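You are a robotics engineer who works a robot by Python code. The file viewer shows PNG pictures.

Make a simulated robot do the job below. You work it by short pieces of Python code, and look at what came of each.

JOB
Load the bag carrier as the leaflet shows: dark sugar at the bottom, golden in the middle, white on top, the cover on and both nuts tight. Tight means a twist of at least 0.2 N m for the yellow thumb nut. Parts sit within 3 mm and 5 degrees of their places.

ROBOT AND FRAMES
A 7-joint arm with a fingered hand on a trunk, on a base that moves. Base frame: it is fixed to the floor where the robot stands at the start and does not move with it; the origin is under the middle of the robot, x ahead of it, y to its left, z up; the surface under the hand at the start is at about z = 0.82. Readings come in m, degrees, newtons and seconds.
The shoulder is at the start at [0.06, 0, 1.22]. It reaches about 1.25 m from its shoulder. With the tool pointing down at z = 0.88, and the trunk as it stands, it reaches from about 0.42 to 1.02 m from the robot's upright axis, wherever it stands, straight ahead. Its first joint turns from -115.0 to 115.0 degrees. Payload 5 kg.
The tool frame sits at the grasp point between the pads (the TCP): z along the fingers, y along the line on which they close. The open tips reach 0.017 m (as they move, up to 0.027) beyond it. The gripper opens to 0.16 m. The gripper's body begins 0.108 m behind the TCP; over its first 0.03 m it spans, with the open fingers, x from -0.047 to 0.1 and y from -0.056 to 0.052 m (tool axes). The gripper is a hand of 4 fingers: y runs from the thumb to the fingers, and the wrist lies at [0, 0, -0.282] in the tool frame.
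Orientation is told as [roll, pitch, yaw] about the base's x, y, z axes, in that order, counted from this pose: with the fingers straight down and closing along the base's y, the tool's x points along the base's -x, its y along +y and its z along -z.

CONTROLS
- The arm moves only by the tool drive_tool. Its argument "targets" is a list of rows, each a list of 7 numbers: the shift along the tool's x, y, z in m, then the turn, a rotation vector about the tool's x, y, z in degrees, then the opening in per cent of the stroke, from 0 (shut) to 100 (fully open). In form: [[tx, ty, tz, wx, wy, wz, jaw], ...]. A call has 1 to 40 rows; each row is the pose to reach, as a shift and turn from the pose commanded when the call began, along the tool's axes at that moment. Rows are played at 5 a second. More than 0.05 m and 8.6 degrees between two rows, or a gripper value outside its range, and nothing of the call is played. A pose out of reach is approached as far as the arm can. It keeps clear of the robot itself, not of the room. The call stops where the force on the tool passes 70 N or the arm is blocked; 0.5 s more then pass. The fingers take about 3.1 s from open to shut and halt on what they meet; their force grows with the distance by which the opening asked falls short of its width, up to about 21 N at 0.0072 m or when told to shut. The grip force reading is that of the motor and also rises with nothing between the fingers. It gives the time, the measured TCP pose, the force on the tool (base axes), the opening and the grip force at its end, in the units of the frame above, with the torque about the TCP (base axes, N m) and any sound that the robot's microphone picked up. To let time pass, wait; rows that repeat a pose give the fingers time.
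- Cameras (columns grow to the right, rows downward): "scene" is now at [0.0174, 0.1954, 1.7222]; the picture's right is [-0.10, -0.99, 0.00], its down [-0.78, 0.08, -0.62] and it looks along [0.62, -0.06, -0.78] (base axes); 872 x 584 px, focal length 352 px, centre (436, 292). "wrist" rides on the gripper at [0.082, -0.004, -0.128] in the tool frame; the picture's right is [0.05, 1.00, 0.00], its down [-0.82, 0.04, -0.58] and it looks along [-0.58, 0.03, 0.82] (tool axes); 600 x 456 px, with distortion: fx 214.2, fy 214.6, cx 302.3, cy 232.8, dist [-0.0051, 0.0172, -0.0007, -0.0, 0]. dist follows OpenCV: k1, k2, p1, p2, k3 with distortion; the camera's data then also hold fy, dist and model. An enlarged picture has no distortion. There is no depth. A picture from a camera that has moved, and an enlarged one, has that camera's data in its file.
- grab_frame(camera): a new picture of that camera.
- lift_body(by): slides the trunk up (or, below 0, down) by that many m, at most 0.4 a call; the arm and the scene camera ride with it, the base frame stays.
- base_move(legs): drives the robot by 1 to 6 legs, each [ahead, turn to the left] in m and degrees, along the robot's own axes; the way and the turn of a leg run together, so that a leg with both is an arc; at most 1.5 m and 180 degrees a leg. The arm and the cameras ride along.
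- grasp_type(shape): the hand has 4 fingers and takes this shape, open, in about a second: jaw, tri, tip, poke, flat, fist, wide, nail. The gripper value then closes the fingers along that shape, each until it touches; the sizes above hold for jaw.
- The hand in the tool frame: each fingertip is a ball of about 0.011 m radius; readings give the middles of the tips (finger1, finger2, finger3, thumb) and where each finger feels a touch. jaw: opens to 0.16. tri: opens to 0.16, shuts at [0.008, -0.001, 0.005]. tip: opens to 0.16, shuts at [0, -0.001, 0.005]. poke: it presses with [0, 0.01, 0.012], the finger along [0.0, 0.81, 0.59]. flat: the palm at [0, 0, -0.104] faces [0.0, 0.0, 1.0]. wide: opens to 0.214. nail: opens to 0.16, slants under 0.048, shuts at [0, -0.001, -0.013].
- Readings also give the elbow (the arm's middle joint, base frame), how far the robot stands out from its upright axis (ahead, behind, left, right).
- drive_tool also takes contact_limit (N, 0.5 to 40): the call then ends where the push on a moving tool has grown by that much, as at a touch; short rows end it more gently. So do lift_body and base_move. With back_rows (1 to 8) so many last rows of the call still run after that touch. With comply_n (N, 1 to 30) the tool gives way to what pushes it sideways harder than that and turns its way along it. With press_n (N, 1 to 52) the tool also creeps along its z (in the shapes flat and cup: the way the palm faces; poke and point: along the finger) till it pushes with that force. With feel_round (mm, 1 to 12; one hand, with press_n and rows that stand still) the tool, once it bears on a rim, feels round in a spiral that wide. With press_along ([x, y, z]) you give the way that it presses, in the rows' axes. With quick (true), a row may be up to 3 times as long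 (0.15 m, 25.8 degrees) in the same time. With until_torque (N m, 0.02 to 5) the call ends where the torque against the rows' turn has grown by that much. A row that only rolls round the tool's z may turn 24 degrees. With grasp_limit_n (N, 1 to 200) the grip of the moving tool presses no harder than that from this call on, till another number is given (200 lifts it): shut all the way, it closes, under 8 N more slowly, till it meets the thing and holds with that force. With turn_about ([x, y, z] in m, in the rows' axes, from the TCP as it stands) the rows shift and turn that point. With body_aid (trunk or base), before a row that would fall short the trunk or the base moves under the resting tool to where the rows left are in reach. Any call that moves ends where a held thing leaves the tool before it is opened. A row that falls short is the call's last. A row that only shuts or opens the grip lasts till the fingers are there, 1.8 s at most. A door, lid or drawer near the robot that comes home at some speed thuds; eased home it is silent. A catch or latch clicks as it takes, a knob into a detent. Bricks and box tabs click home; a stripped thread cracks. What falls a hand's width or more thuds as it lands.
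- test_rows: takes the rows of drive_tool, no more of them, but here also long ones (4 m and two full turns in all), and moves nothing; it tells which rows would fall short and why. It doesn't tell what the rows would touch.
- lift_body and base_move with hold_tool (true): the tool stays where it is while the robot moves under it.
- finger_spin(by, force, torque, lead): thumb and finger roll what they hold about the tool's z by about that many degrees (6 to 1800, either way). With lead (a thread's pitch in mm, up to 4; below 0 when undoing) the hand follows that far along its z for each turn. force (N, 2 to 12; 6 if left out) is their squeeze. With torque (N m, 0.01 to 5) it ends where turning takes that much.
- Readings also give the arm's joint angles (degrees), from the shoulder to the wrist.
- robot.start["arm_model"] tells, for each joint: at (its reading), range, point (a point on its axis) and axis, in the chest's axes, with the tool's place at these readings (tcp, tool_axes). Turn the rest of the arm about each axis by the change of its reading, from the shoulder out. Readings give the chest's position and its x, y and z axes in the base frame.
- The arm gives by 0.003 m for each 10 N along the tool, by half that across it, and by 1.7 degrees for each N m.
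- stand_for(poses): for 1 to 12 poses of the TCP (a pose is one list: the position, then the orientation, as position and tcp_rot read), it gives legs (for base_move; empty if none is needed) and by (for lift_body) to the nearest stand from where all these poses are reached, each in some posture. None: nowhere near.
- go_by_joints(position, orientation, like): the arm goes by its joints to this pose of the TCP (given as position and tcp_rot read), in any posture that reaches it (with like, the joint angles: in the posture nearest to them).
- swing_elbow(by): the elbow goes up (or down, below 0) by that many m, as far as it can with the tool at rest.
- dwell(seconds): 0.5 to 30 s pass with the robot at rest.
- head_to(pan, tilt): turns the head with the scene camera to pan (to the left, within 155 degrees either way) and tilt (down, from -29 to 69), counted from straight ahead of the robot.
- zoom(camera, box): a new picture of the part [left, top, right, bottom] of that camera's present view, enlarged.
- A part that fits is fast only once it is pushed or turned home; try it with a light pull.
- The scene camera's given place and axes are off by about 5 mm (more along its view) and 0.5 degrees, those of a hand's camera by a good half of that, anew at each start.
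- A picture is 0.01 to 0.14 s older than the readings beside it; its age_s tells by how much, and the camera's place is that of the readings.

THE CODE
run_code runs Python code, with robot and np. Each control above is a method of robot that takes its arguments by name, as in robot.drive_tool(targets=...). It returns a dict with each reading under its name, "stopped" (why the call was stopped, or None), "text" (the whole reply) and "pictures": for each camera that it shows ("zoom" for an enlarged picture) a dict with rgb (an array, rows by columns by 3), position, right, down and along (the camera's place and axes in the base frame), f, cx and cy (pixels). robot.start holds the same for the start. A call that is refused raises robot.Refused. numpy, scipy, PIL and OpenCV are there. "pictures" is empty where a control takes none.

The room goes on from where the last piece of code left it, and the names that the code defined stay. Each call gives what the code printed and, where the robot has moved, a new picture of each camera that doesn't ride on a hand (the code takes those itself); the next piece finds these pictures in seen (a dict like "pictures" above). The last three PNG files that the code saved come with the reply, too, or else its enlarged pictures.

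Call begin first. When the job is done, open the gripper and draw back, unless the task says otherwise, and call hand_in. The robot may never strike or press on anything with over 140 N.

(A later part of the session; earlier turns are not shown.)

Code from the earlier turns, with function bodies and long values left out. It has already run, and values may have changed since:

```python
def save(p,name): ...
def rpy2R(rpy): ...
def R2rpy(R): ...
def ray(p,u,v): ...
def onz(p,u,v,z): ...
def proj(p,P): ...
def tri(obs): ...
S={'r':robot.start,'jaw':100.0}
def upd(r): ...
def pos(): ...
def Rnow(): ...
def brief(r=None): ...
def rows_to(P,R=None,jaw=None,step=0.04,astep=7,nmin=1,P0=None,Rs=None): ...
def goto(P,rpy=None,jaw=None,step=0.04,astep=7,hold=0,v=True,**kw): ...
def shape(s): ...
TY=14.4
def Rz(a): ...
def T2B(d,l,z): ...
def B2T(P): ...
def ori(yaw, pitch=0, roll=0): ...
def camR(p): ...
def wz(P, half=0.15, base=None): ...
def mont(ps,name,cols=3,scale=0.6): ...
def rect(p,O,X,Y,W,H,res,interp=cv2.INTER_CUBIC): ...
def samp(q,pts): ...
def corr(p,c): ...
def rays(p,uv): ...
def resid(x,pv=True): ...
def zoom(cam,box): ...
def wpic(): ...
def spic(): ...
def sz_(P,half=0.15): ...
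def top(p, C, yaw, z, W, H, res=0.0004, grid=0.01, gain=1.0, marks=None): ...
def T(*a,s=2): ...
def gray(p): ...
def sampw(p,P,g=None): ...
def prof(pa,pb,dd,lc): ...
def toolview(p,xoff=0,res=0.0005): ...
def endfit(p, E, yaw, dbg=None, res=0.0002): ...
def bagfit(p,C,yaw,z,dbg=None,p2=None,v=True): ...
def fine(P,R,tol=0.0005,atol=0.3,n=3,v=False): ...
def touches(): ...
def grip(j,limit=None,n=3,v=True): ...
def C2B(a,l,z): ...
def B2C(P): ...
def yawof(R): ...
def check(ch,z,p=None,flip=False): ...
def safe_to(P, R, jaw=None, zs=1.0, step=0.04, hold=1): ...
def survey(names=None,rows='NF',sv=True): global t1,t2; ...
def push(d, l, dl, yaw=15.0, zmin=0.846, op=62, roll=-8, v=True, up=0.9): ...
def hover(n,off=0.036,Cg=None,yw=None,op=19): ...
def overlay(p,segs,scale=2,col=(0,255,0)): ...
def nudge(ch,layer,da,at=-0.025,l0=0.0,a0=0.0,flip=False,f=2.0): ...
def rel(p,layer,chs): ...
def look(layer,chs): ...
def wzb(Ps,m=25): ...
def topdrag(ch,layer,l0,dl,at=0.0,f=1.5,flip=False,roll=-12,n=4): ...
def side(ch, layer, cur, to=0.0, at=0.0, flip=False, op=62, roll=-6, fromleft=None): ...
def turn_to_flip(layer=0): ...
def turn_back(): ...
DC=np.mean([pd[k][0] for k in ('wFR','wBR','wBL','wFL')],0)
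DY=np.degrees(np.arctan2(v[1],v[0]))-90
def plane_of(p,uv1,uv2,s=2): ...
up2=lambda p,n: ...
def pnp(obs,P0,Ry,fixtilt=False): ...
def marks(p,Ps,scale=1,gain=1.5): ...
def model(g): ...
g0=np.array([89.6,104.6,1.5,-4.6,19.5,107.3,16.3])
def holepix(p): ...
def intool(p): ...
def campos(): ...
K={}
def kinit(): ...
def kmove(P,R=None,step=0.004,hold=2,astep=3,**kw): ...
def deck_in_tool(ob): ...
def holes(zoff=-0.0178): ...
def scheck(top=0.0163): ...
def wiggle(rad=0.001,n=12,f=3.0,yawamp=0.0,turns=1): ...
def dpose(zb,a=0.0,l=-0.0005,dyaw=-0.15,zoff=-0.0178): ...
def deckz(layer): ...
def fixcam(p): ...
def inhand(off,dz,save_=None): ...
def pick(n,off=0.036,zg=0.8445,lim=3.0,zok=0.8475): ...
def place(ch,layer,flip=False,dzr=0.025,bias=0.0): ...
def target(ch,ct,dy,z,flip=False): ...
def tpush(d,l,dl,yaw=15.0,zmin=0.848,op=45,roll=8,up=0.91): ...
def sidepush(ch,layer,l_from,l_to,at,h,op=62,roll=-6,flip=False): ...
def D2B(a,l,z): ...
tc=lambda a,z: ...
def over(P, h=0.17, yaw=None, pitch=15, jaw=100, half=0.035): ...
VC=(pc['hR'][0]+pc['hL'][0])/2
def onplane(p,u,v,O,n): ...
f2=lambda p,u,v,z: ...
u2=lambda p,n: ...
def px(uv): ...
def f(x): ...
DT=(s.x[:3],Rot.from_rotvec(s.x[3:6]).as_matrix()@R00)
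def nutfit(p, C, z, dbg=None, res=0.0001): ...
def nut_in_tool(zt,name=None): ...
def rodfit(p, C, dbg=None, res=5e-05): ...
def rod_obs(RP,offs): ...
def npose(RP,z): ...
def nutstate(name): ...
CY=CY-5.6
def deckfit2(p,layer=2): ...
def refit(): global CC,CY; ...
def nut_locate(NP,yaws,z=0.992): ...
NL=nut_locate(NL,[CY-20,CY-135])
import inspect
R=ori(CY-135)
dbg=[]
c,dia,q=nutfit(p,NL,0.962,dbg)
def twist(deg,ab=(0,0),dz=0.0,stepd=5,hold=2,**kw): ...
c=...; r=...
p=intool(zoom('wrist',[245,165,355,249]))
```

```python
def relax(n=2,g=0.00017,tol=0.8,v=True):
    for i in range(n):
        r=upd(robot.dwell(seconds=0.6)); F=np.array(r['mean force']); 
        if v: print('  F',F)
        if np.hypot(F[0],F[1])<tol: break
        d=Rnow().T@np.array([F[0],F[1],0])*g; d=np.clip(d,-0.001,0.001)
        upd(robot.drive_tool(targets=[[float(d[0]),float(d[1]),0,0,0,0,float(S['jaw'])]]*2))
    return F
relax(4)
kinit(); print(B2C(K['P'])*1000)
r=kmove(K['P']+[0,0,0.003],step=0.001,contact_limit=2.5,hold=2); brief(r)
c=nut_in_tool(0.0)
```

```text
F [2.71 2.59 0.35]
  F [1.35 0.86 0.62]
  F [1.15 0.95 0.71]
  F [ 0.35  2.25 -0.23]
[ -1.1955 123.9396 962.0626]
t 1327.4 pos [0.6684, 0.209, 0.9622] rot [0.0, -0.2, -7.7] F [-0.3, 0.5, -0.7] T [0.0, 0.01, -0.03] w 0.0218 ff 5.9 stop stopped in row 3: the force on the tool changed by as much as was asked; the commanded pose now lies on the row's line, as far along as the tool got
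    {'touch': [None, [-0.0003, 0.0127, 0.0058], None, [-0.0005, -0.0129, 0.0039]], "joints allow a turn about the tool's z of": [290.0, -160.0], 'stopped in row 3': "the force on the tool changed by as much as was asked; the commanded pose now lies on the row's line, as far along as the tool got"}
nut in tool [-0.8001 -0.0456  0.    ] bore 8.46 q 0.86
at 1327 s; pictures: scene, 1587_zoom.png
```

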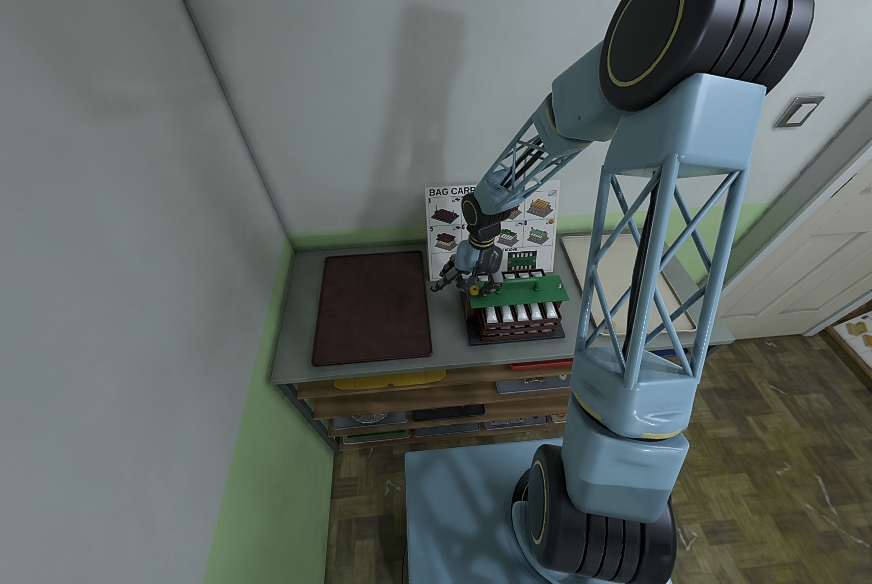

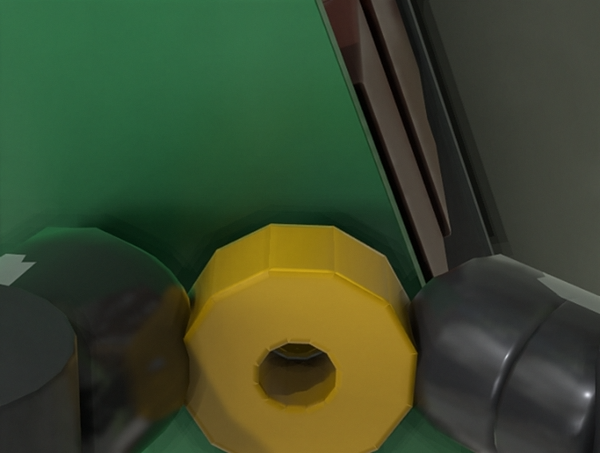

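```python
def reset_to(yaw,ab=(0,0),op=23):
    grip(op,n=2,v=False)
    while S['r']['grip_width']<op*0.0016-0.003: grip(op,n=1,v=False)
    d=yawof(Rnow())-yaw; d=(d+180)%360-180
    return twist(d,ab,stepd=8,hold=1,contact_limit=4) if False else twist(d,ab,stepd=8,hold=1)
def centre(zt,tgt=(-0.0007,-0.0003),n=2):
    for i in range(n):
        c=nut_in_tool(zt); d=c[:2]-np.array(tgt)
        if np.linalg.norm(d)<0.0004: break
        d=np.clip(d,-0.002,0.002)
        upd(robot.drive_tool(targets=[[float(d[0]),float(d[1]),0,0,0,0,float(S['jaw'])]]*2))
reset_to(CY-138); centre(0.0)
grip(0,6,n=3); relax(2)
for k in range(4):
    r=twist(-29,(-0.0003,-0.0002),dz=-0.0001)
    if r['stopped'] or np.linalg.norm(r.get('mean force',[0,0,0]))>4: break
    if np.hypot(*r['mean force'][:2])>1.5: relax(1)
c=nut_in_tool(0.0); kinit()
r=kmove(K['P']+[0,0,0.003],step=0.001,contact_limit=2.5,hold=2); brief(r)
c=nut_in_tool(0.0)
```

```text
t 1332.8 yaw-CY -138.1 P [ -0.435  125.3799 963.1   ] F [0.0, -0.2, -0.1] T [0.02, 0.05, -0.01] w 0.0353 ff 0.1  
nut in tool [-1.0605  0.1885  0.    ] bore 8.49 q 0.92
nut in tool [-1.3429  0.6542  0.    ] bore 8.48 q 0.92
t 1335.8 pos [0.6694, 0.2091, 0.9629] rot [-0.1, 0.1, -122.5] F [0.0, 0.5, -0.1] T [0.03, 0.03, 0.0] w 0.0211 ff 6.2 stop None
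    {'mean force': [0.09, 0.1, 0.13], 'touch': [None, [0.001, 0.0126, 0.0063], None, [-0.0007, -0.0142, 0.0036]], "joints allow a turn about the tool's z of": [180.0, -280.0]}
    tips [[0.0297, 0.1031, 0.0009], [0.0004, 0.0211, 0.0063], [-0.0296, 0.1029, 0.0005], [0.0002, -0.0236, 0.0042]]
  F [-0.08  0.2   0.  ]
t 1338.1 yaw-CY -108.8 P [  0.2387 124.0547 962.7   ] F [-0.25, 0.66, 0.53] T [0.0, -0.03, 0.01] w 0.0211 ff 5.7  
t 1340.3 yaw-CY -80.1 P [ -0.1814 124.7919 963.4   ] F [0.02, 0.82, 1.41] T [0.02, -0.01, 0.01] w 0.0211 ff 6.1  
t 1341.9 yaw-CY -50.7 P [  0.2573 124.8791 963.4   ] F [-0.73, 0.71, 2.45] T [-0.02, -0.03, 0.03] w 0.0212 ff 5.7  
t 1343.6 yaw-CY -21.9 P [ -0.1285 124.9848 963.5   ] F [0.07, 0.21, 1.77] T [0.05, 0.01, -0.01] w 0.0216 ff 6.1  
nut in tool [-0.4058 -0.0018  0.    ] bore 8.47 q 0.86
t 1344.8 pos [0.6673, 0.2092, 0.966] rot [0.1, -0.2, -6.7] F [0.1, 0.7, 0.0] T [0.03, -0.01, -0.02] w 0.0213 ff 6.0 stop None
    {'mean force': [0.84, 0.95, -0.16], 'touch': [None, [-0.0001, 0.0124, 0.0062], None, [-0.0007, -0.0136, 0.0041]], "joints allow a turn about the tool's z of": [290.0, -160.0]}
nut in tool [-0.0875  0.246   0.    ] bore 8.52 q 0.88
at 1345 s; pictures: scene, 1593_zoom.png, 1601_zoom.png, 1605_zoom.png
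```

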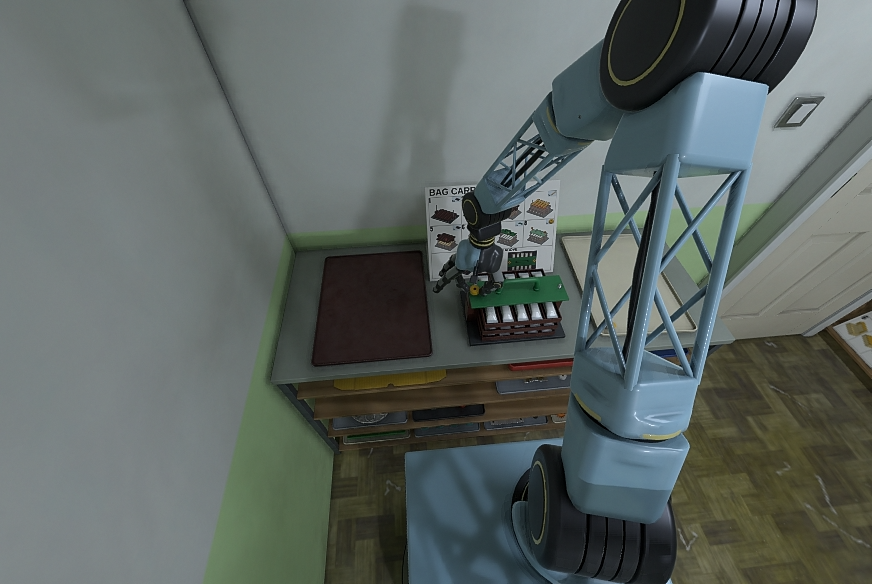

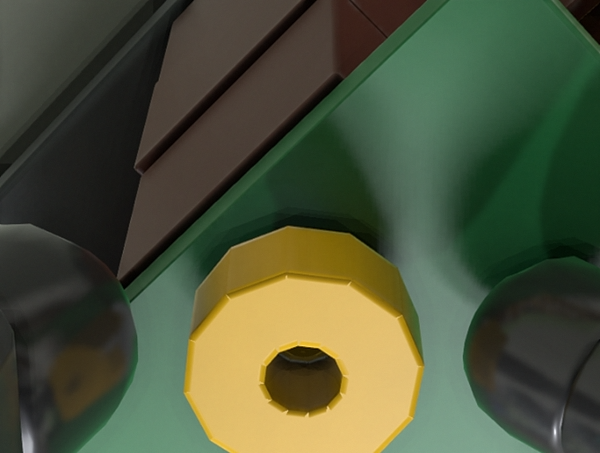

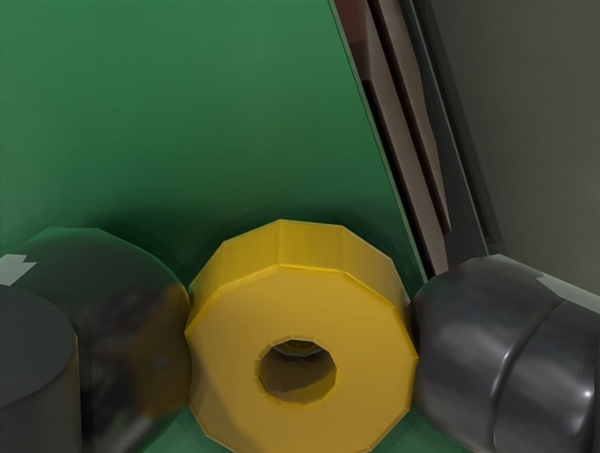

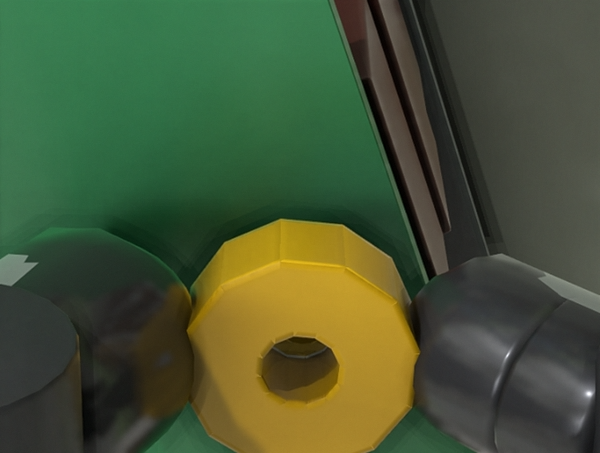

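```python
r=kmove(K['P']+[0,0,0.006],step=0.001,contact_limit=2.5,hold=1); brief(r); c=nut_in_tool(0.0)
if not r['stopped']:
    r=kmove(K['P']+[0,0,0.02],step=0.004,contact_limit=2.5,hold=1); brief(r); c=nut_in_tool(0.0)
    save(sz_(NL,0.08),'a.png')
```

```text
t 1346.6 pos [0.6681, 0.2074, 0.9704] rot [0.1, -0.2, -6.7] F [0.2, 1.0, -0.3] T [-0.05, -0.01, 0.0] w 0.0213 ff 6.2 stop None
    {'touch': [None, [0.0, 0.0126, 0.0061], None, [-0.001, -0.0121, 0.0041]], "joints allow a turn about the tool's z of": [290.0, -160.0]}
nut in tool [-0.1431  0.1736  0.    ] bore 8.49 q 0.85
t 1348.0 pos [0.6685, 0.2078, 0.9927] rot [0.1, -0.3, -6.7] F [0.3, 0.3, -0.4] T [0.02, 0.02, 0.01] w 0.0213 ff 5.6 stop None
    {'touch': [None, [0.0003, 0.013, 0.006], None, [-0.0006, -0.0128, 0.0038]], "joints allow a turn about the tool's z of": [290.0, -160.0]}
nut in tool [-0.1672  0.1637  0.    ] bore 8.50 q 0.84
at 1348 s; pictures: scene, a.png
```

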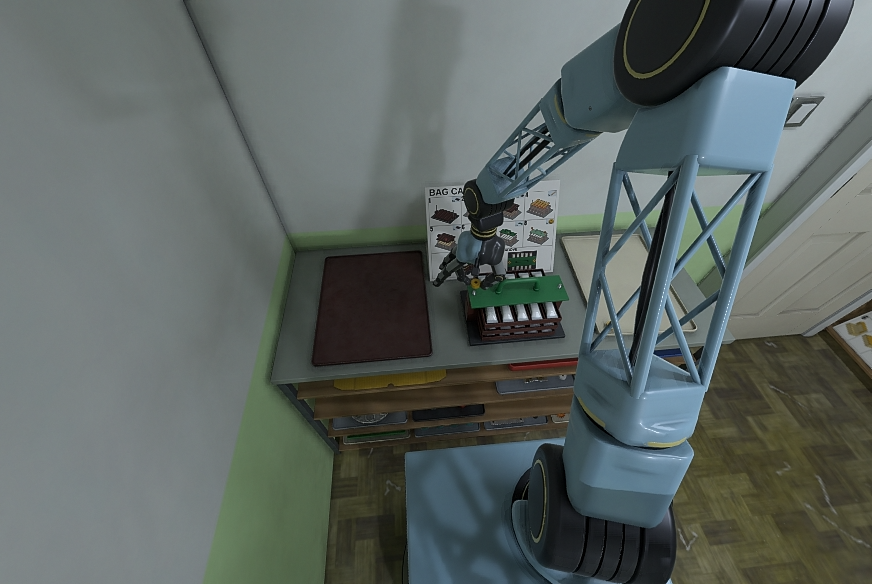

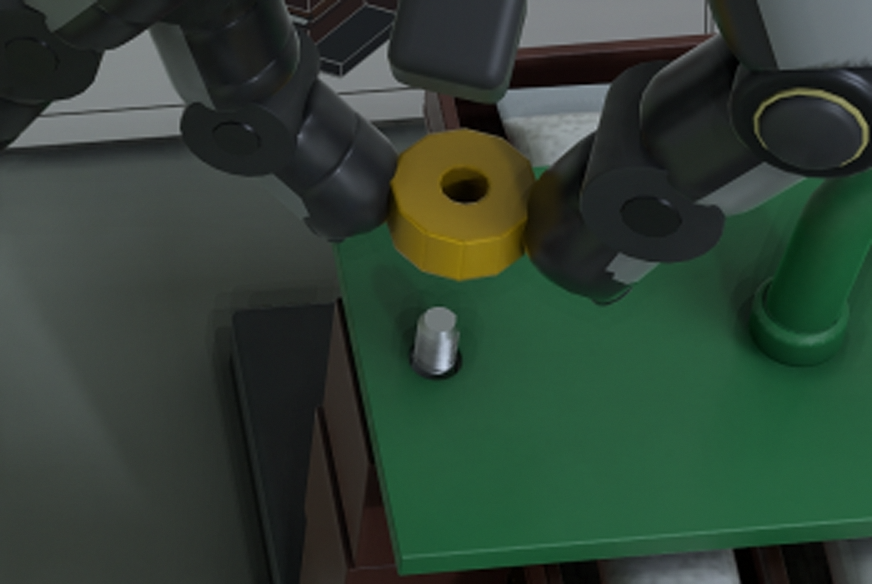

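```python
goto([*pos()[:2],1.03],step=0.02,v=False)
NPK=T2B(0.905,0.29,0); R=ori(TY-15)
goto(T2B(0.75,0.29,1.03),R,step=0.03,v=False)
goto([*NPK[:2],0.93],R,step=0.03,hold=1)
p=wpic(); 
r=goto([*NPK[:2],0.852],R,step=0.015,contact_limit=3)
r=goto([*NPK[:2],0.8415],R,step=0.002,contact_limit=1.5)
mont([p['rgb'],wpic()['rgb']],'a.png',cols=2,scale=1)
```

```text
t 1353.1 pos [0.8059, 0.5066, 0.9312] rot [0.4, 0.1, -0.5] F [0.5, -0.1, -0.5] T [-0.04, 0.01, 0.01] w 0.0213 ff 6.0 stop None
    {'touch': [None, [-0.0001, 0.0131, 0.0058], None, [-0.001, -0.0125, 0.0035]], "joints allow a turn about the tool's z of": [260.0, -150.0]}
t 1356.7 pos [0.8036, 0.507, 0.8527] rot [-0.2, -0.1, -0.5] F [-0.4, 0.5, 0.1] T [0.0, -0.01, -0.01] w 0.0213 ff 5.7 stop None
    {'touch': [None, [-0.0002, 0.0132, 0.0063], None, [-0.0008, -0.0125, 0.0046]], "joints allow a turn about the tool's z of": [260.0, -150.0]}
t 1358.6 pos [0.8041, 0.5049, 0.8428] rot [-0.2, -0.1, -0.5] F [0.3, -0.6, 1.3] T [-0.04, 0.02, 0.01] w 0.0213 ff 5.9 stop stopped in row 6: the force on the tool changed by as much as was asked; the commanded pose now lies on the row's line, as far along as the tool got
    {'touch': [None, [0.0009, 0.0123, 0.0068], None, [-0.0003, -0.0158, 0.0057]], "joints allow a turn about the tool's z of": [260.0, -150.0], 'stopped in row 6': "the force on the tool changed by as much as was asked; the commanded pose now lies on the row's line, as far along as the tool got"}
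at 1359 s; pictures: scene, a.png
```

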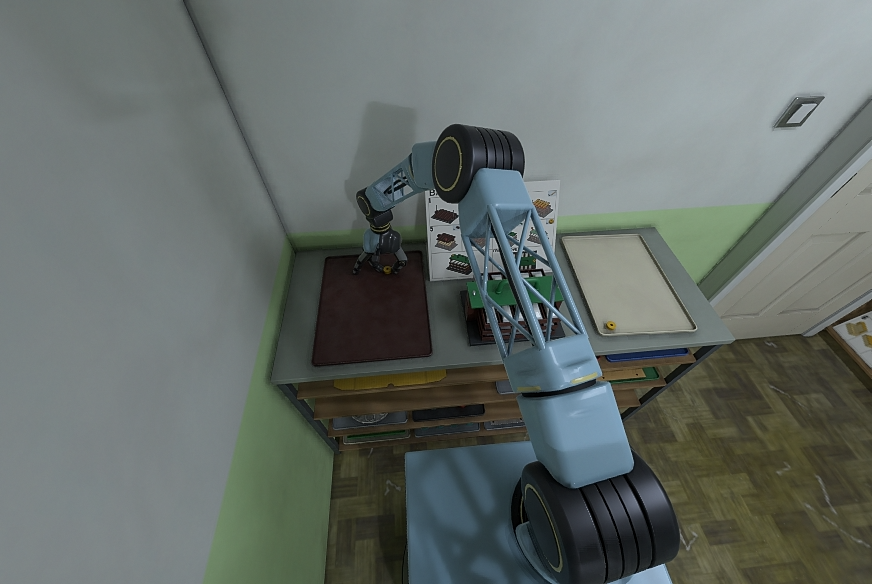

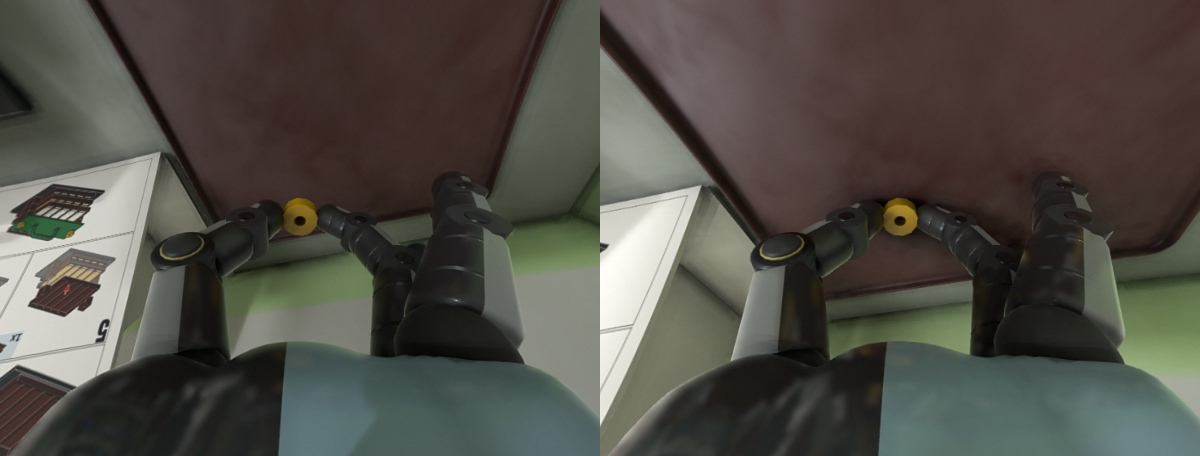

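```python
goto(pos()+[0,0,0.0007],v=False); grip(23,n=3,v=False)
c=nut_in_tool(0.003)
goto(pos()+[0,0,0.02],step=0.005,v=False); goto([*pos()[:2],1.06],step=0.03,v=False)
goto(T2B(0.72,0.25,1.10),ori(CY-45),step=0.035,v=False)
shape('jaw')
goto(C2B(-0.0005,0.006,1.10),ori(CY-90),jaw=22,step=0.035,hold=3)
while abs(S['r']['grip_width']-22*0.0016)>0.003: goto(pos(),hold=2,v=False)
goto(C2B(-0.0005,0.006,1.035),ori(CY-90),step=0.02,hold=2)
p=wpic(); 
mont([marks(p,[C2B(0,l,0.9846) for l in (-0.04,0,0.04)]),sz_(C2B(0,0,0.96),0.17)],'a.png',cols=2,scale=1)
```

```text
nut in tool [-0.4503  0.0555  3.    ] bore 8.49 q 0.86
t 1369.7 pos [0.7029, 0.096, 1.0971] rot [0.1, 0.2, -74.6] F [0.5, 0.2, 1.0] T [0.01, 0.01, 0.02] w 0.0363 ff 0.0 stop None
    {'mean force': [0.11, -0.41, 0.06], "joints allow a turn about the tool's z of": [240.0, -220.0]}
t 1371.0 pos [0.6983, 0.0945, 1.0338] rot [0.1, 0.2, -74.6] F [0.2, 0.1, 0.0] T [0.0, -0.04, 0.02] w 0.0347 ff 0.1 stop None
    {'mean force': [0.26, -0.16, -0.65], "joints allow a turn about the tool's z of": [240.0, -220.0]}
at 1371 s; pictures: scene, a.png
```

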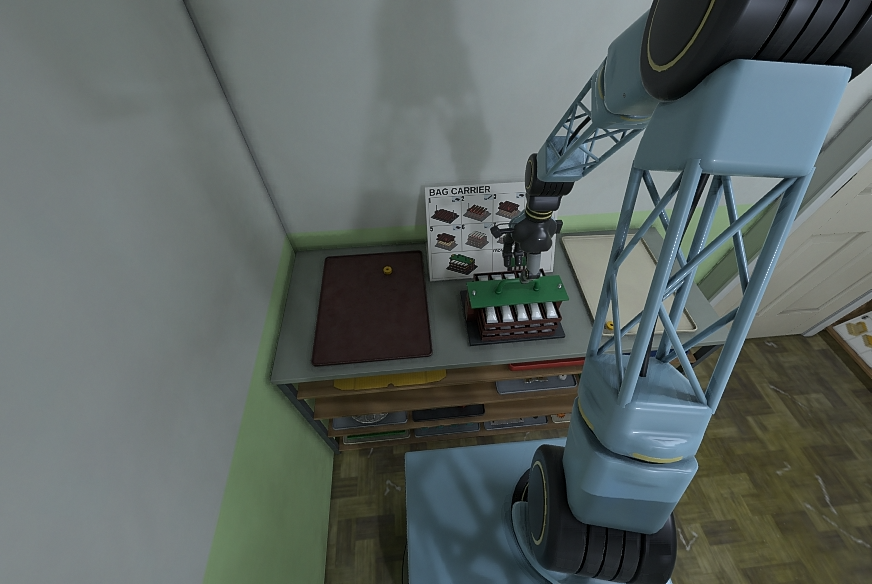

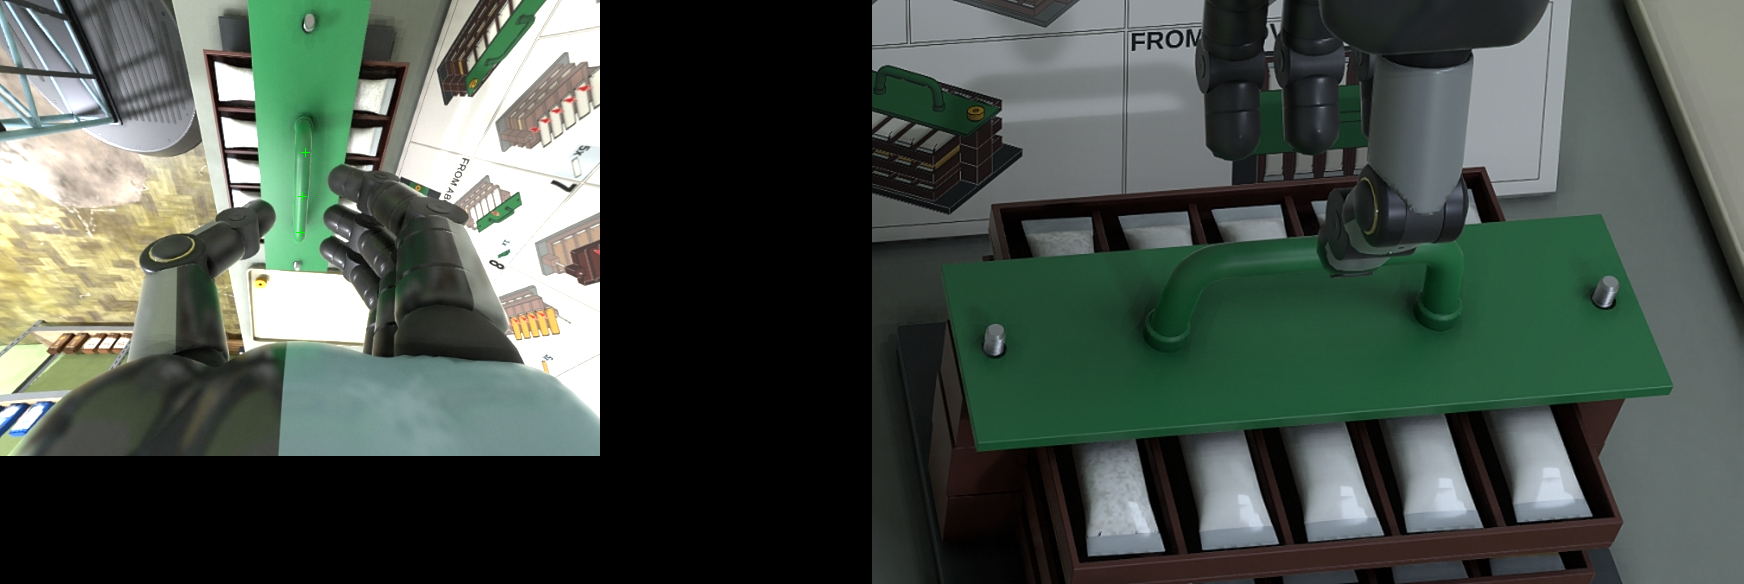

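```python
R=ori(CY-90); kinit(); kmove(C2B(-0.0005,0.006,1.01),R,step=0.01)
r=kmove(C2B(-0.0005,0.006,0.9885),R,step=0.004,contact_limit=2.5); brief(r); print(B2C(K['P'])*1000)
p=fixcam(zoom('wrist',[200,60,400,260])); 
def show_tool(p,pts): return marks(intool(p),[np.array(q) for q in pts])
im=show_tool(p,[[x,-0.001,0.0035] for x in (-0.02,0,0.02,0.04)])
h=fixcam(zoom('wrist',[255,0,355,76]))
mont([im,marks(h,[C2B(0,0.1236,0.951),C2B(0,0.1236,0.9406)])],'a.png',cols=2,scale=1)
```

```text
t 1373.9 pos [0.6992, 0.0948, 0.9891] rot [0.0, 0.1, -74.7] F [-0.1, -0.8, -0.6] T [-0.02, 0.0, -0.02] w 0.0347 ff 0.1 stop None
    {'mean force': [0.26, -0.09, 0.25], "joints allow a turn about the tool's z of": [240.0, -220.0]}
[ -0.4762   6.0776 988.5607]
at 1374 s; pictures: scene, a.png
```

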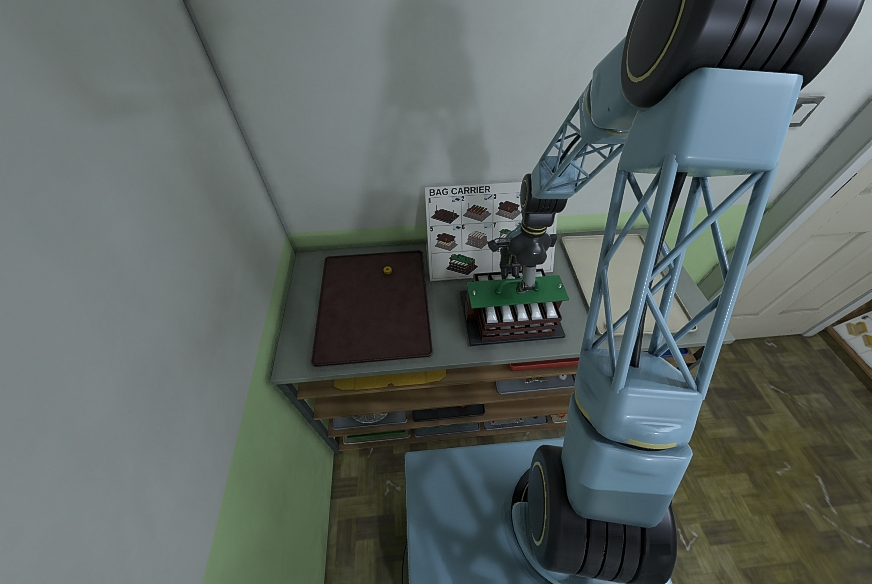

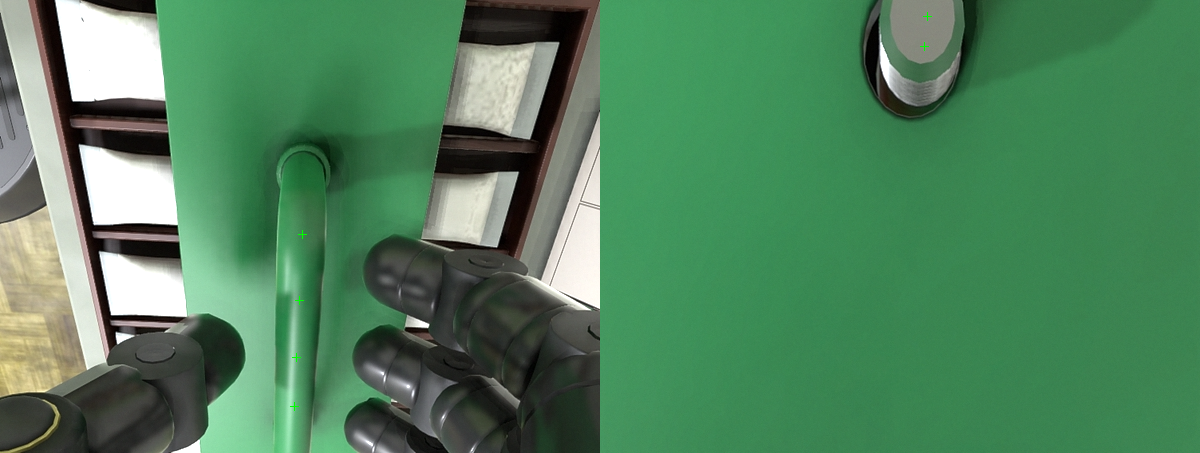

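```python
grip(0,6,n=3); r=grip(0,15,n=3); print(r['mean force'])
relax(2,tol=1.0)
kinit(); CVgrip=(K['P'].copy(),K['R'].copy()); print(B2C(K['P'])*1000)
h0=zoom('wrist',[255,0,355,76])
r=kmove(K['P']+[0,0,0.005],step=0.001,contact_limit=6); brief(r)
h1=zoom('wrist',[255,0,355,76])
if not r['stopped']:
    r=kmove(K['P']+[0,0,0.010],step=0.002,contact_limit=3); brief(r)
h2=zoom('wrist',[255,0,355,76])
mont([h0,h1,h2,sz_(C2B(0,0,0.96),0.17)['rgb'][64:520,136:736]],'a.png',cols=2,scale=1)
```

```text
t 1375.8 pos [0.6992, 0.0947, 0.9889] rot [0.1, 0.1, -74.7] F [0.4, 0.1, -0.7] T [0.02, -0.01, -0.02] w 0.0084 ff 6.3 stop None
    {'mean force': [0.32, -0.07, 0.1], 'touch': [[0.03, 0.0055, 0.0052], [0.0003, 0.0048, 0.0046], [-0.0306, 0.0046, 0.0035], [-0.0005, -0.0075, 0.0035]], "joints allow a turn about the tool's z of": [240.0, -220.0]}
    tips [[0.0303, 0.0144, 0.0067], [0.0006, 0.0147, 0.0073], [-0.0307, 0.0136, 0.0059], [0.0002, -0.019, 0.0032]]
t 1377.4 pos [0.6987, 0.0947, 0.9888] rot [0.1, 0.1, -74.7] F [0.1, 0.0, 0.2] T [0.02, 0.01, 0.0] w 0.0089 ff 15.0 stop None
    {'mean force': [0.1, 0.23, -0.17], 'touch': [[0.0296, 0.0051, 0.0032], [0.0, 0.0055, 0.0044], [-0.0308, 0.005, 0.0039], [-0.0001, -0.0081, 0.0031]], "joints allow a turn about the tool's z of": [240.0, -220.0]}
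    tips [[0.0295, 0.0137, 0.0064], [0.0, 0.0133, 0.0071], [-0.0307, 0.0136, 0.0059], [-0.0003, -0.0183, 0.0038]]
[0.1, 0.23, -0.17]
  F [ 0.39  0.23 -0.08]
[ -0.814    6.2802 988.7207]
t 1379.7 pos [0.6994, 0.094, 0.9941] rot [0.1, 0.1, -74.7] F [0.7, -0.2, -1.4] T [0.02, -0.03, -0.01] w 0.0089 ff 15.3 stop None
    {'mean force': [0.32, 0.4, -1.56], 'touch': [[0.0298, 0.0048, 0.0037], [-0.0002, 0.0057, 0.0047], [-0.0302, 0.0048, 0.004], [0.0007, -0.0074, 0.0026]], "joints allow a turn about the tool's z of": [240.0, -220.0]}
t 1381.4 pos [0.6989, 0.096, 1.0061] rot [0.0, 0.1, -74.7] F [-0.7, -1.1, -1.9] T [0.02, 0.01, 0.04] w 0.0089 ff 15.1 stop None
    {'mean force': [0.25, -0.07, -1.03], 'touch': [[0.0295, 0.0055, 0.0038], [-0.0009, 0.0053, 0.0035], [-0.0297, 0.0049, 0.0044], [-0.0006, -0.0082, 0.0037]], "joints allow a turn about the tool's z of": [240.0, -220.0]}
at 1381 s; pictures: scene, a.png
```

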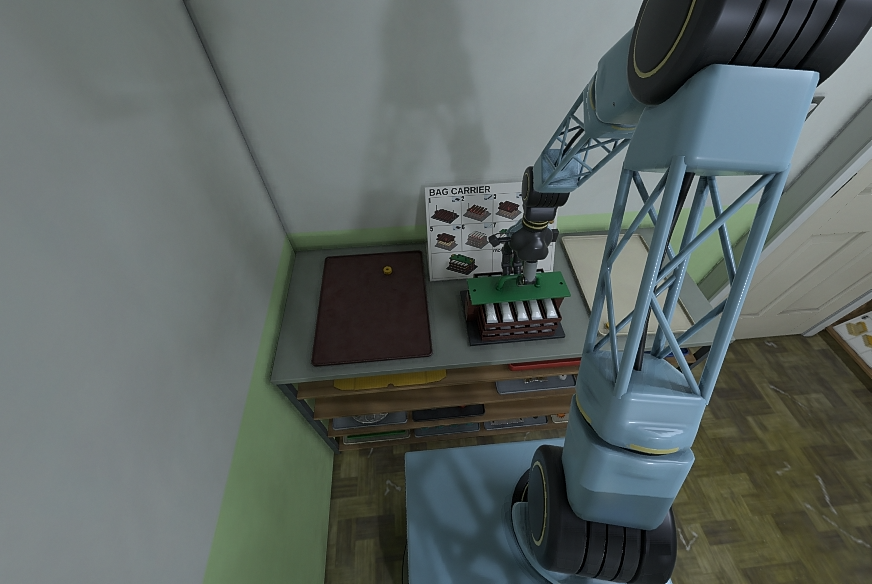

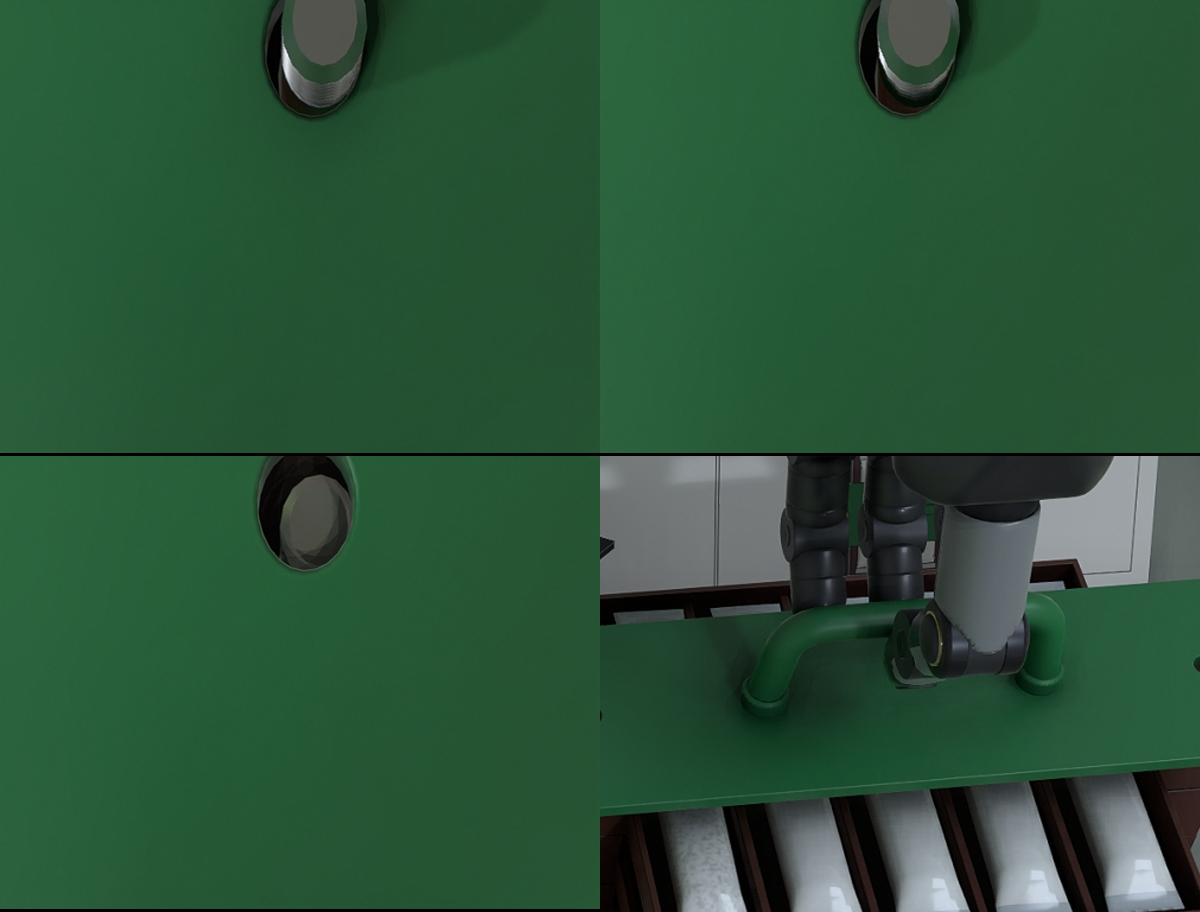

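```python
print(VC,DC,DY, B2T(np.r_[VC[:2],0]))
goto([*pos()[:2],1.06],step=0.015,v=False)
Rv=ori(DY-90); Pv=np.r_[VC[:2],0]+Rz(DY)@np.array([0,0.006,0])
goto([*Pv[:2],1.06],Rv,step=0.025,v=False)
goto([*Pv[:2],0.91],Rv,step=0.02,hold=1)
mont([wpic(),sz_(np.r_[VC[:2],0.85],0.22)],'a.png',cols=2,scale=1)
```

```text
[ 0.8173 -0.2904  0.8282] [ 0.9917 -0.2517  0.8762] 12.583227118629821 [ 0.7194 -0.4845  0.    ]
t 1388.4 pos [0.8162, -0.2846, 0.9113] rot [0.0, -0.1, -77.5] F [0.3, 1.2, -1.1] T [0.0, -0.04, 0.0] w 0.0088 ff 14.8 stop None
    {'touch': [[0.0297, 0.0051, 0.0037], [0.0002, 0.005, 0.0043], [-0.0302, 0.0064, 0.0039], [-0.001, -0.0083, 0.003]], "joints allow a turn about the tool's z of": [250.0, -170.0]}
at 1388 s; pictures: scene, a.png
```

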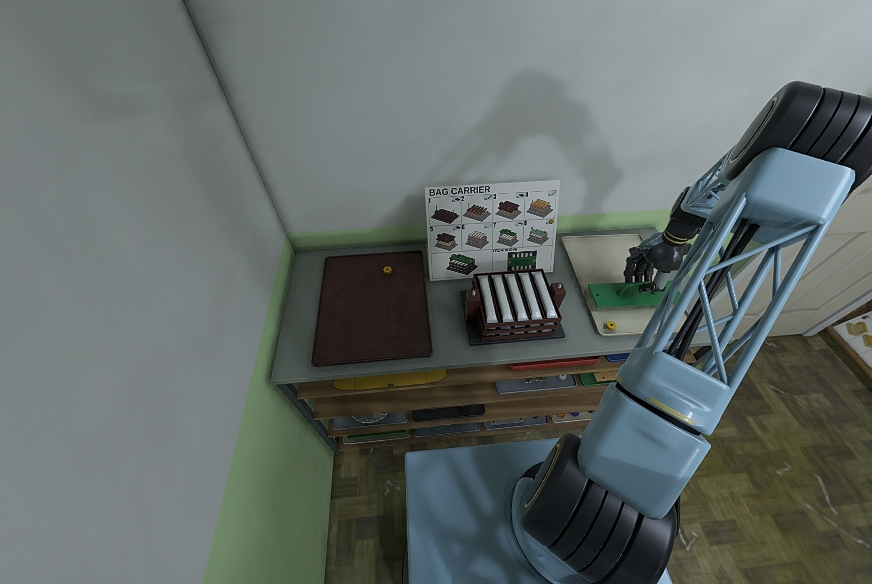

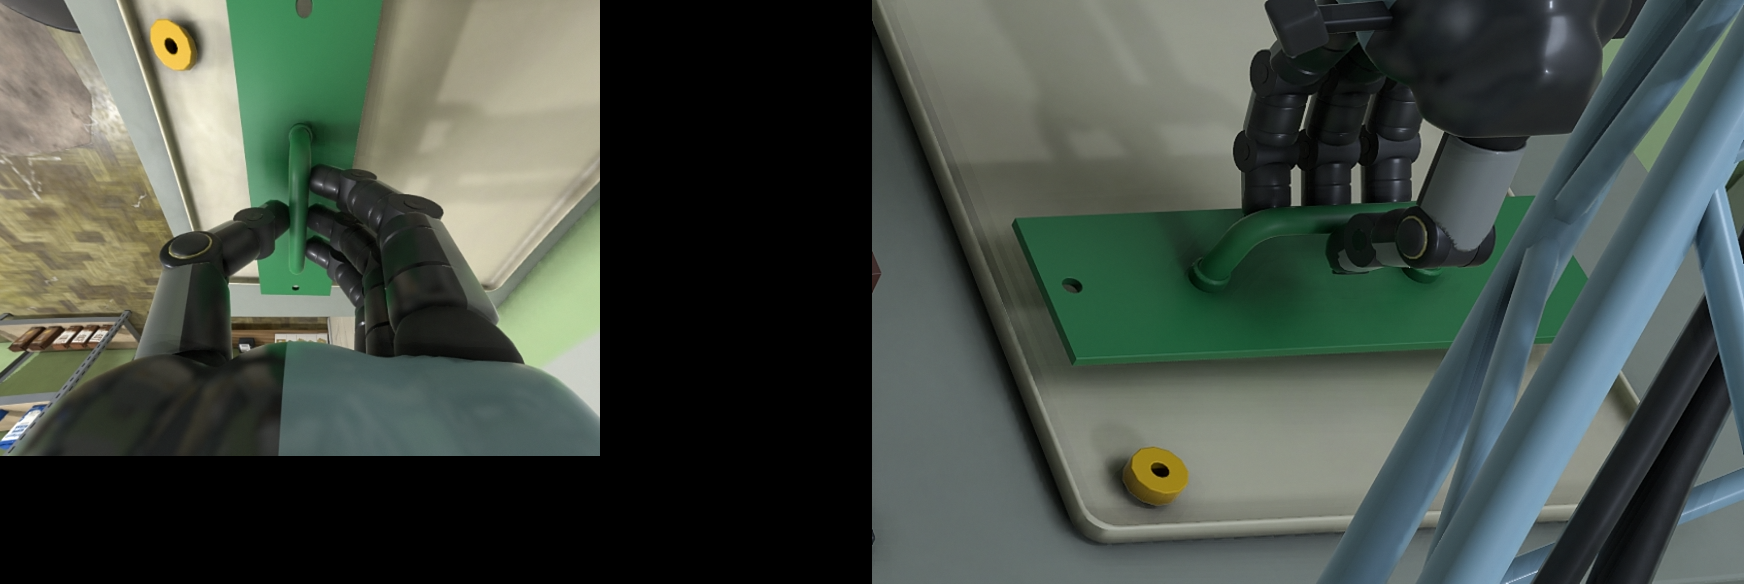

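```python
kinit(); r=kmove([*Pv[:2],0.882],Rv,step=0.005,contact_limit=3); brief(r)
r=kmove([*Pv[:2],0.874],Rv,step=0.001,contact_limit=2.5); brief(r)
kinit(); CVrest=(K['P'].copy(),K['R'].copy())
if K['P'][2]<0.879:
    grip(22,n=3); save(sz_(np.r_[VC[:2],0.85],0.22),'a.png')
    goto(pos()+[0,0,0.03],step=0.008,v=False); goto([*pos()[:2],1.06],step=0.03,v=False)
```

```text
t 1390.3 pos [0.8166, -0.2859, 0.8821] rot [-0.1, 0.0, -77.0] F [-0.4, -0.6, -1.2] T [0.01, -0.02, -0.01] w 0.0088 ff 14.9 stop None
    {'mean force': [-0.32, -0.18, -1.65], 'touch': [[0.0304, 0.0049, 0.0042], [-0.0001, 0.0048, 0.0037], [-0.0305, 0.0063, 0.0045], [-0.0002, -0.0076, 0.0026]], "joints allow a turn about the tool's z of": [250.0, -170.0]}
t 1392.8 pos [0.8168, -0.2852, 0.8756] rot [-0.1, -0.1, -77.5] F [-0.6, 0.7, -1.4] T [-0.04, -0.04, 0.02] w 0.0085 ff 15.2 stop stopped in row 10: the force on the tool changed by as much as was asked; the commanded pose now lies on the row's line, as far along as the tool got
    {'touch': [[0.0302, 0.0044, 0.0042], [0.0003, 0.0051, 0.0041], [-0.0306, 0.0059, 0.0048], [0.0003, -0.0081, 0.003]], "joints allow a turn about the tool's z of": [250.0, -170.0], 'stopped in row 10': "the force on the tool changed by as much as was asked; the commanded pose now lies on the row's line, as far along as the tool got"}
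t 1394.5 pos [0.8169, -0.2853, 0.8753] rot [-0.1, -0.1, -77.5] F [0.7, 0.0, 0.2] T [-0.01, 0.04, 0.0] w 0.0348 ff 0.0 stop None
    {'mean force': [-0.18, -0.12, 0.18], "joints allow a turn about the tool's z of": [250.0, -170.0]}
    tips [[0.0302, 0.0282, 0.0066], [0.0006, 0.0277, 0.0063], [-0.0303, 0.0275, 0.0064], [0.0001, -0.0314, 0.004]]
at 1397 s; pictures: scene, a.png
```

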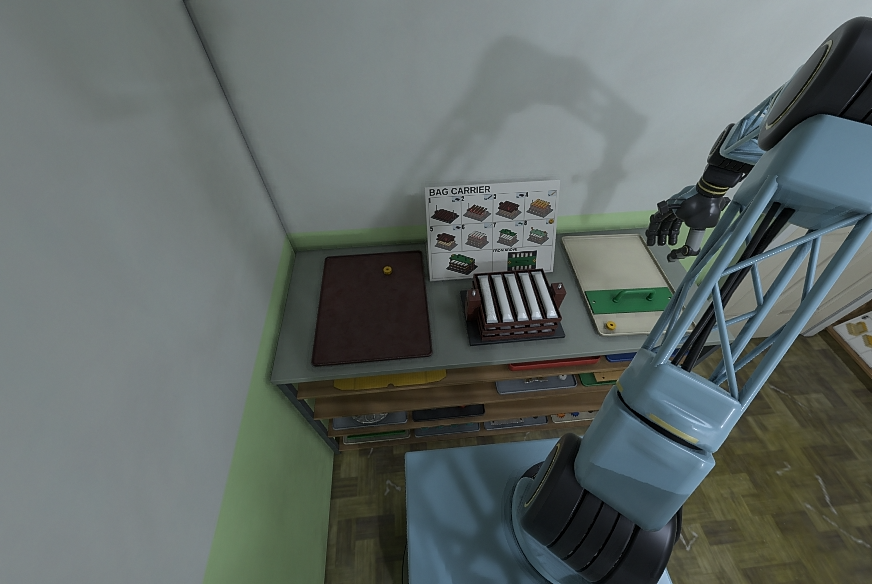

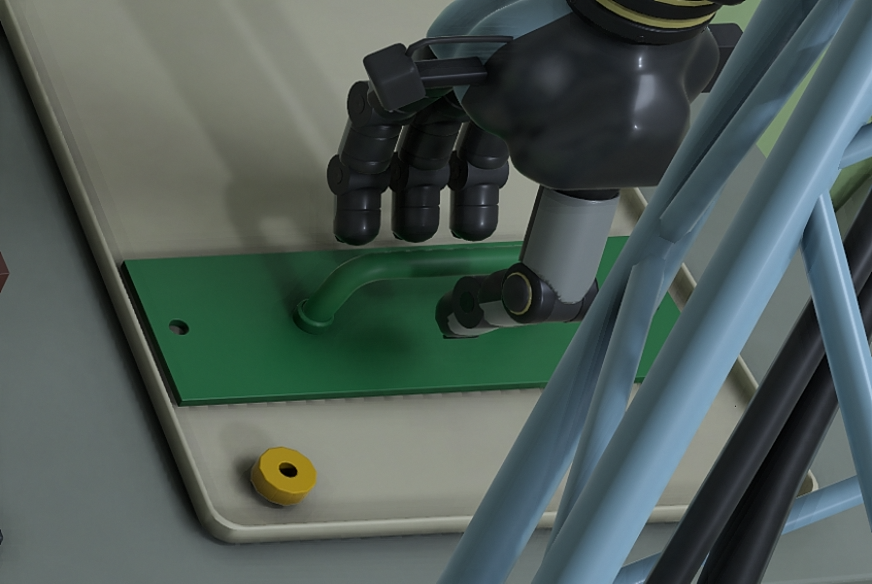

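```python
goto(C2B(0.0,-0.1,1.11),ori(CY-45,10),jaw=60,step=0.035,v=False)
p=refit(); save(p,'a.png')
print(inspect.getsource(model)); print(g0, DT)
for n in ['deck_obs','deckpts','dobs']:
    if n in globals(): print(n)
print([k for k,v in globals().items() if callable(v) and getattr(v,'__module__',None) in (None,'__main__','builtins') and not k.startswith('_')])
```

```text
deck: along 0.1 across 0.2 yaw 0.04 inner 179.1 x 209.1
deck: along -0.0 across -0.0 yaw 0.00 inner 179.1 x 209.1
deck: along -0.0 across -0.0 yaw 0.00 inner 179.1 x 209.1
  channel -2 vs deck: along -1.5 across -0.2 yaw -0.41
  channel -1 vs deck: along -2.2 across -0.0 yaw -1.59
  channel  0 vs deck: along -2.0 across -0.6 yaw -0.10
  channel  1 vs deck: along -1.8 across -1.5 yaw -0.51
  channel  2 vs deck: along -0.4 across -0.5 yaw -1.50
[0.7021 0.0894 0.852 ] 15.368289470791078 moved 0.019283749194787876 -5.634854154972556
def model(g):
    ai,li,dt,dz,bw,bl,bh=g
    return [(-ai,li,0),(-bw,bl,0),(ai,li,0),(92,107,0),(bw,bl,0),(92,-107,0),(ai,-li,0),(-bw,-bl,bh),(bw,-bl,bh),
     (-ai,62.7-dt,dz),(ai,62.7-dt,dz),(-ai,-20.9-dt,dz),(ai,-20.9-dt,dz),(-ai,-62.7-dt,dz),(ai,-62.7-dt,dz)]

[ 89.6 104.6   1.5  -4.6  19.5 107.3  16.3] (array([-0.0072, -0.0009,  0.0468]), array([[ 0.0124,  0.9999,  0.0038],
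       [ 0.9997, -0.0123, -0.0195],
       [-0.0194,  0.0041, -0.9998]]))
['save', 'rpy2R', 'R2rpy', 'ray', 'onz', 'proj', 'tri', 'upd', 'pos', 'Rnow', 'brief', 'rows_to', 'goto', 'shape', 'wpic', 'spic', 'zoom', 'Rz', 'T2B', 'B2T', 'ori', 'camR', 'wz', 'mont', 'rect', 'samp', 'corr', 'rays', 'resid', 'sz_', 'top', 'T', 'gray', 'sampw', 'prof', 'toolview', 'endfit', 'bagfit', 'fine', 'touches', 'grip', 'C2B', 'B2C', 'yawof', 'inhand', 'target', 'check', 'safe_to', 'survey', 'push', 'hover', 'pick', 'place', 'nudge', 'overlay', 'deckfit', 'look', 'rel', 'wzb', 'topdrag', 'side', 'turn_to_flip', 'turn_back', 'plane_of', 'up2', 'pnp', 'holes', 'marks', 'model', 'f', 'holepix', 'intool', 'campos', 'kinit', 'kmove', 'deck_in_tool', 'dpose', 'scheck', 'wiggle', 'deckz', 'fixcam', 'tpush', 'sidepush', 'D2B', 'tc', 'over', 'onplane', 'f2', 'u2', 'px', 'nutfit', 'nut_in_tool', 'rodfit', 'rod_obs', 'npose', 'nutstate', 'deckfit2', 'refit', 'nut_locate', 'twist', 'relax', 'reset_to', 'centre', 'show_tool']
at 1402 s; pictures: scene, a.png
```

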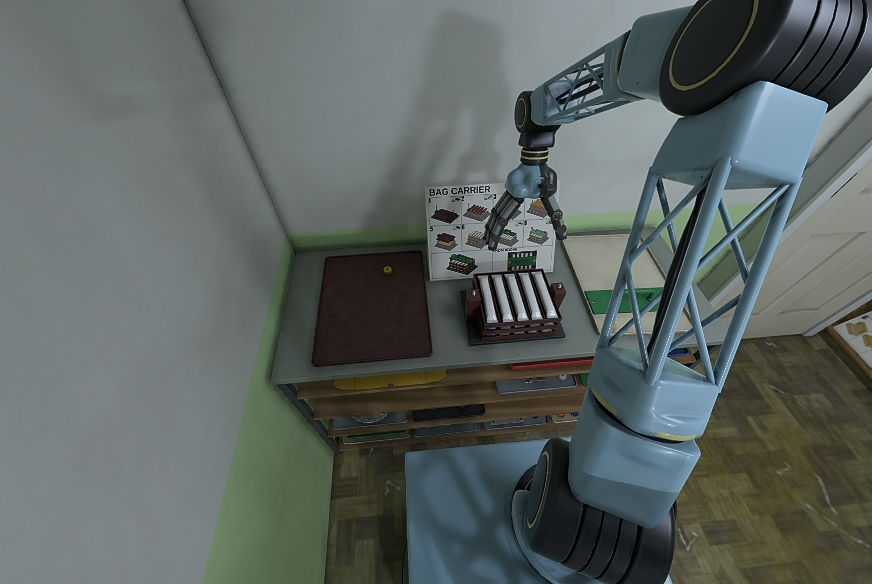

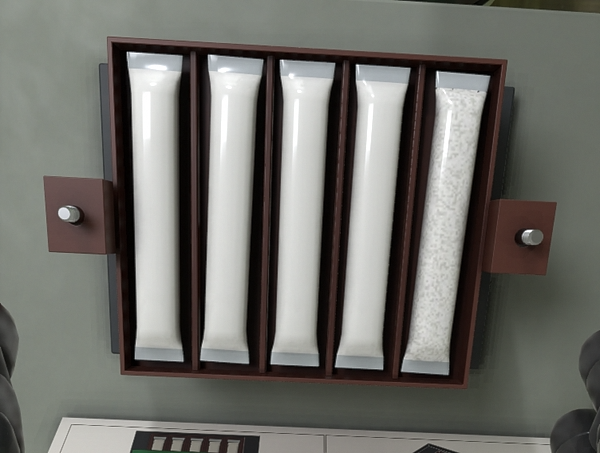

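```python
goto(C2B(0,0,1.08),ori(CY-45,5),v=False); goto(C2B(0,0,1.06),ori(CY-90),v=False)
shape('wide'); R=ori(CY-90)
goto(C2B(0.001,0,0.98),R,jaw=96,step=0.025,hold=3)
print(S['r']['fingertips'])
kinit(); r=kmove(C2B(0.001,0,0.945),R,step=0.008,contact_limit=3); 
r=kmove(C2B(0.001,0,deckz(2)-0.009),R,step=0.004,contact_limit=2.5); brief(r); print(r['fingertips'],B2C(K['P'])*1000)
mont([wpic(),sz_(C2B(0,0,0.92),0.19)],'a.png',cols=2,scale=1)
```

```text
t 1408.6 pos [0.7012, 0.0887, 0.9791] rot [0.4, -0.1, -74.9] F [0.2, -0.8, -0.9] T [0.0, -0.02, 0.0] w 0.2058 ff 0.0 stop None
    {'mean force': [0.18, 0.25, -0.46], "joints allow a turn about the tool's z of": [240.0, -220.0]}
[[0.0302, 0.113, -0.0099], [-0.0007, 0.1134, -0.0091], [-0.0302, 0.1129, -0.0094], [0.0, -0.1148, -0.0117]]
t 1412.9 pos [0.7032, 0.0889, 0.9124] rot [0.2, 0.0, -74.2] F [0.2, -0.3, 0.1] T [0.0, 0.01, 0.02] w 0.2058 ff 0.1 stop None
    {'mean force': [-0.13, -0.06, 0.53], "joints allow a turn about the tool's z of": [240.0, -220.0]}
[[0.0302, 0.113, -0.0099], [-0.0003, 0.1139, -0.0088], [-0.0302, 0.1129, -0.0094], [0.0, -0.1148, -0.0117]] [  1.093   -0.2815 912.4109]
at 1413 s; pictures: scene, a.png
```

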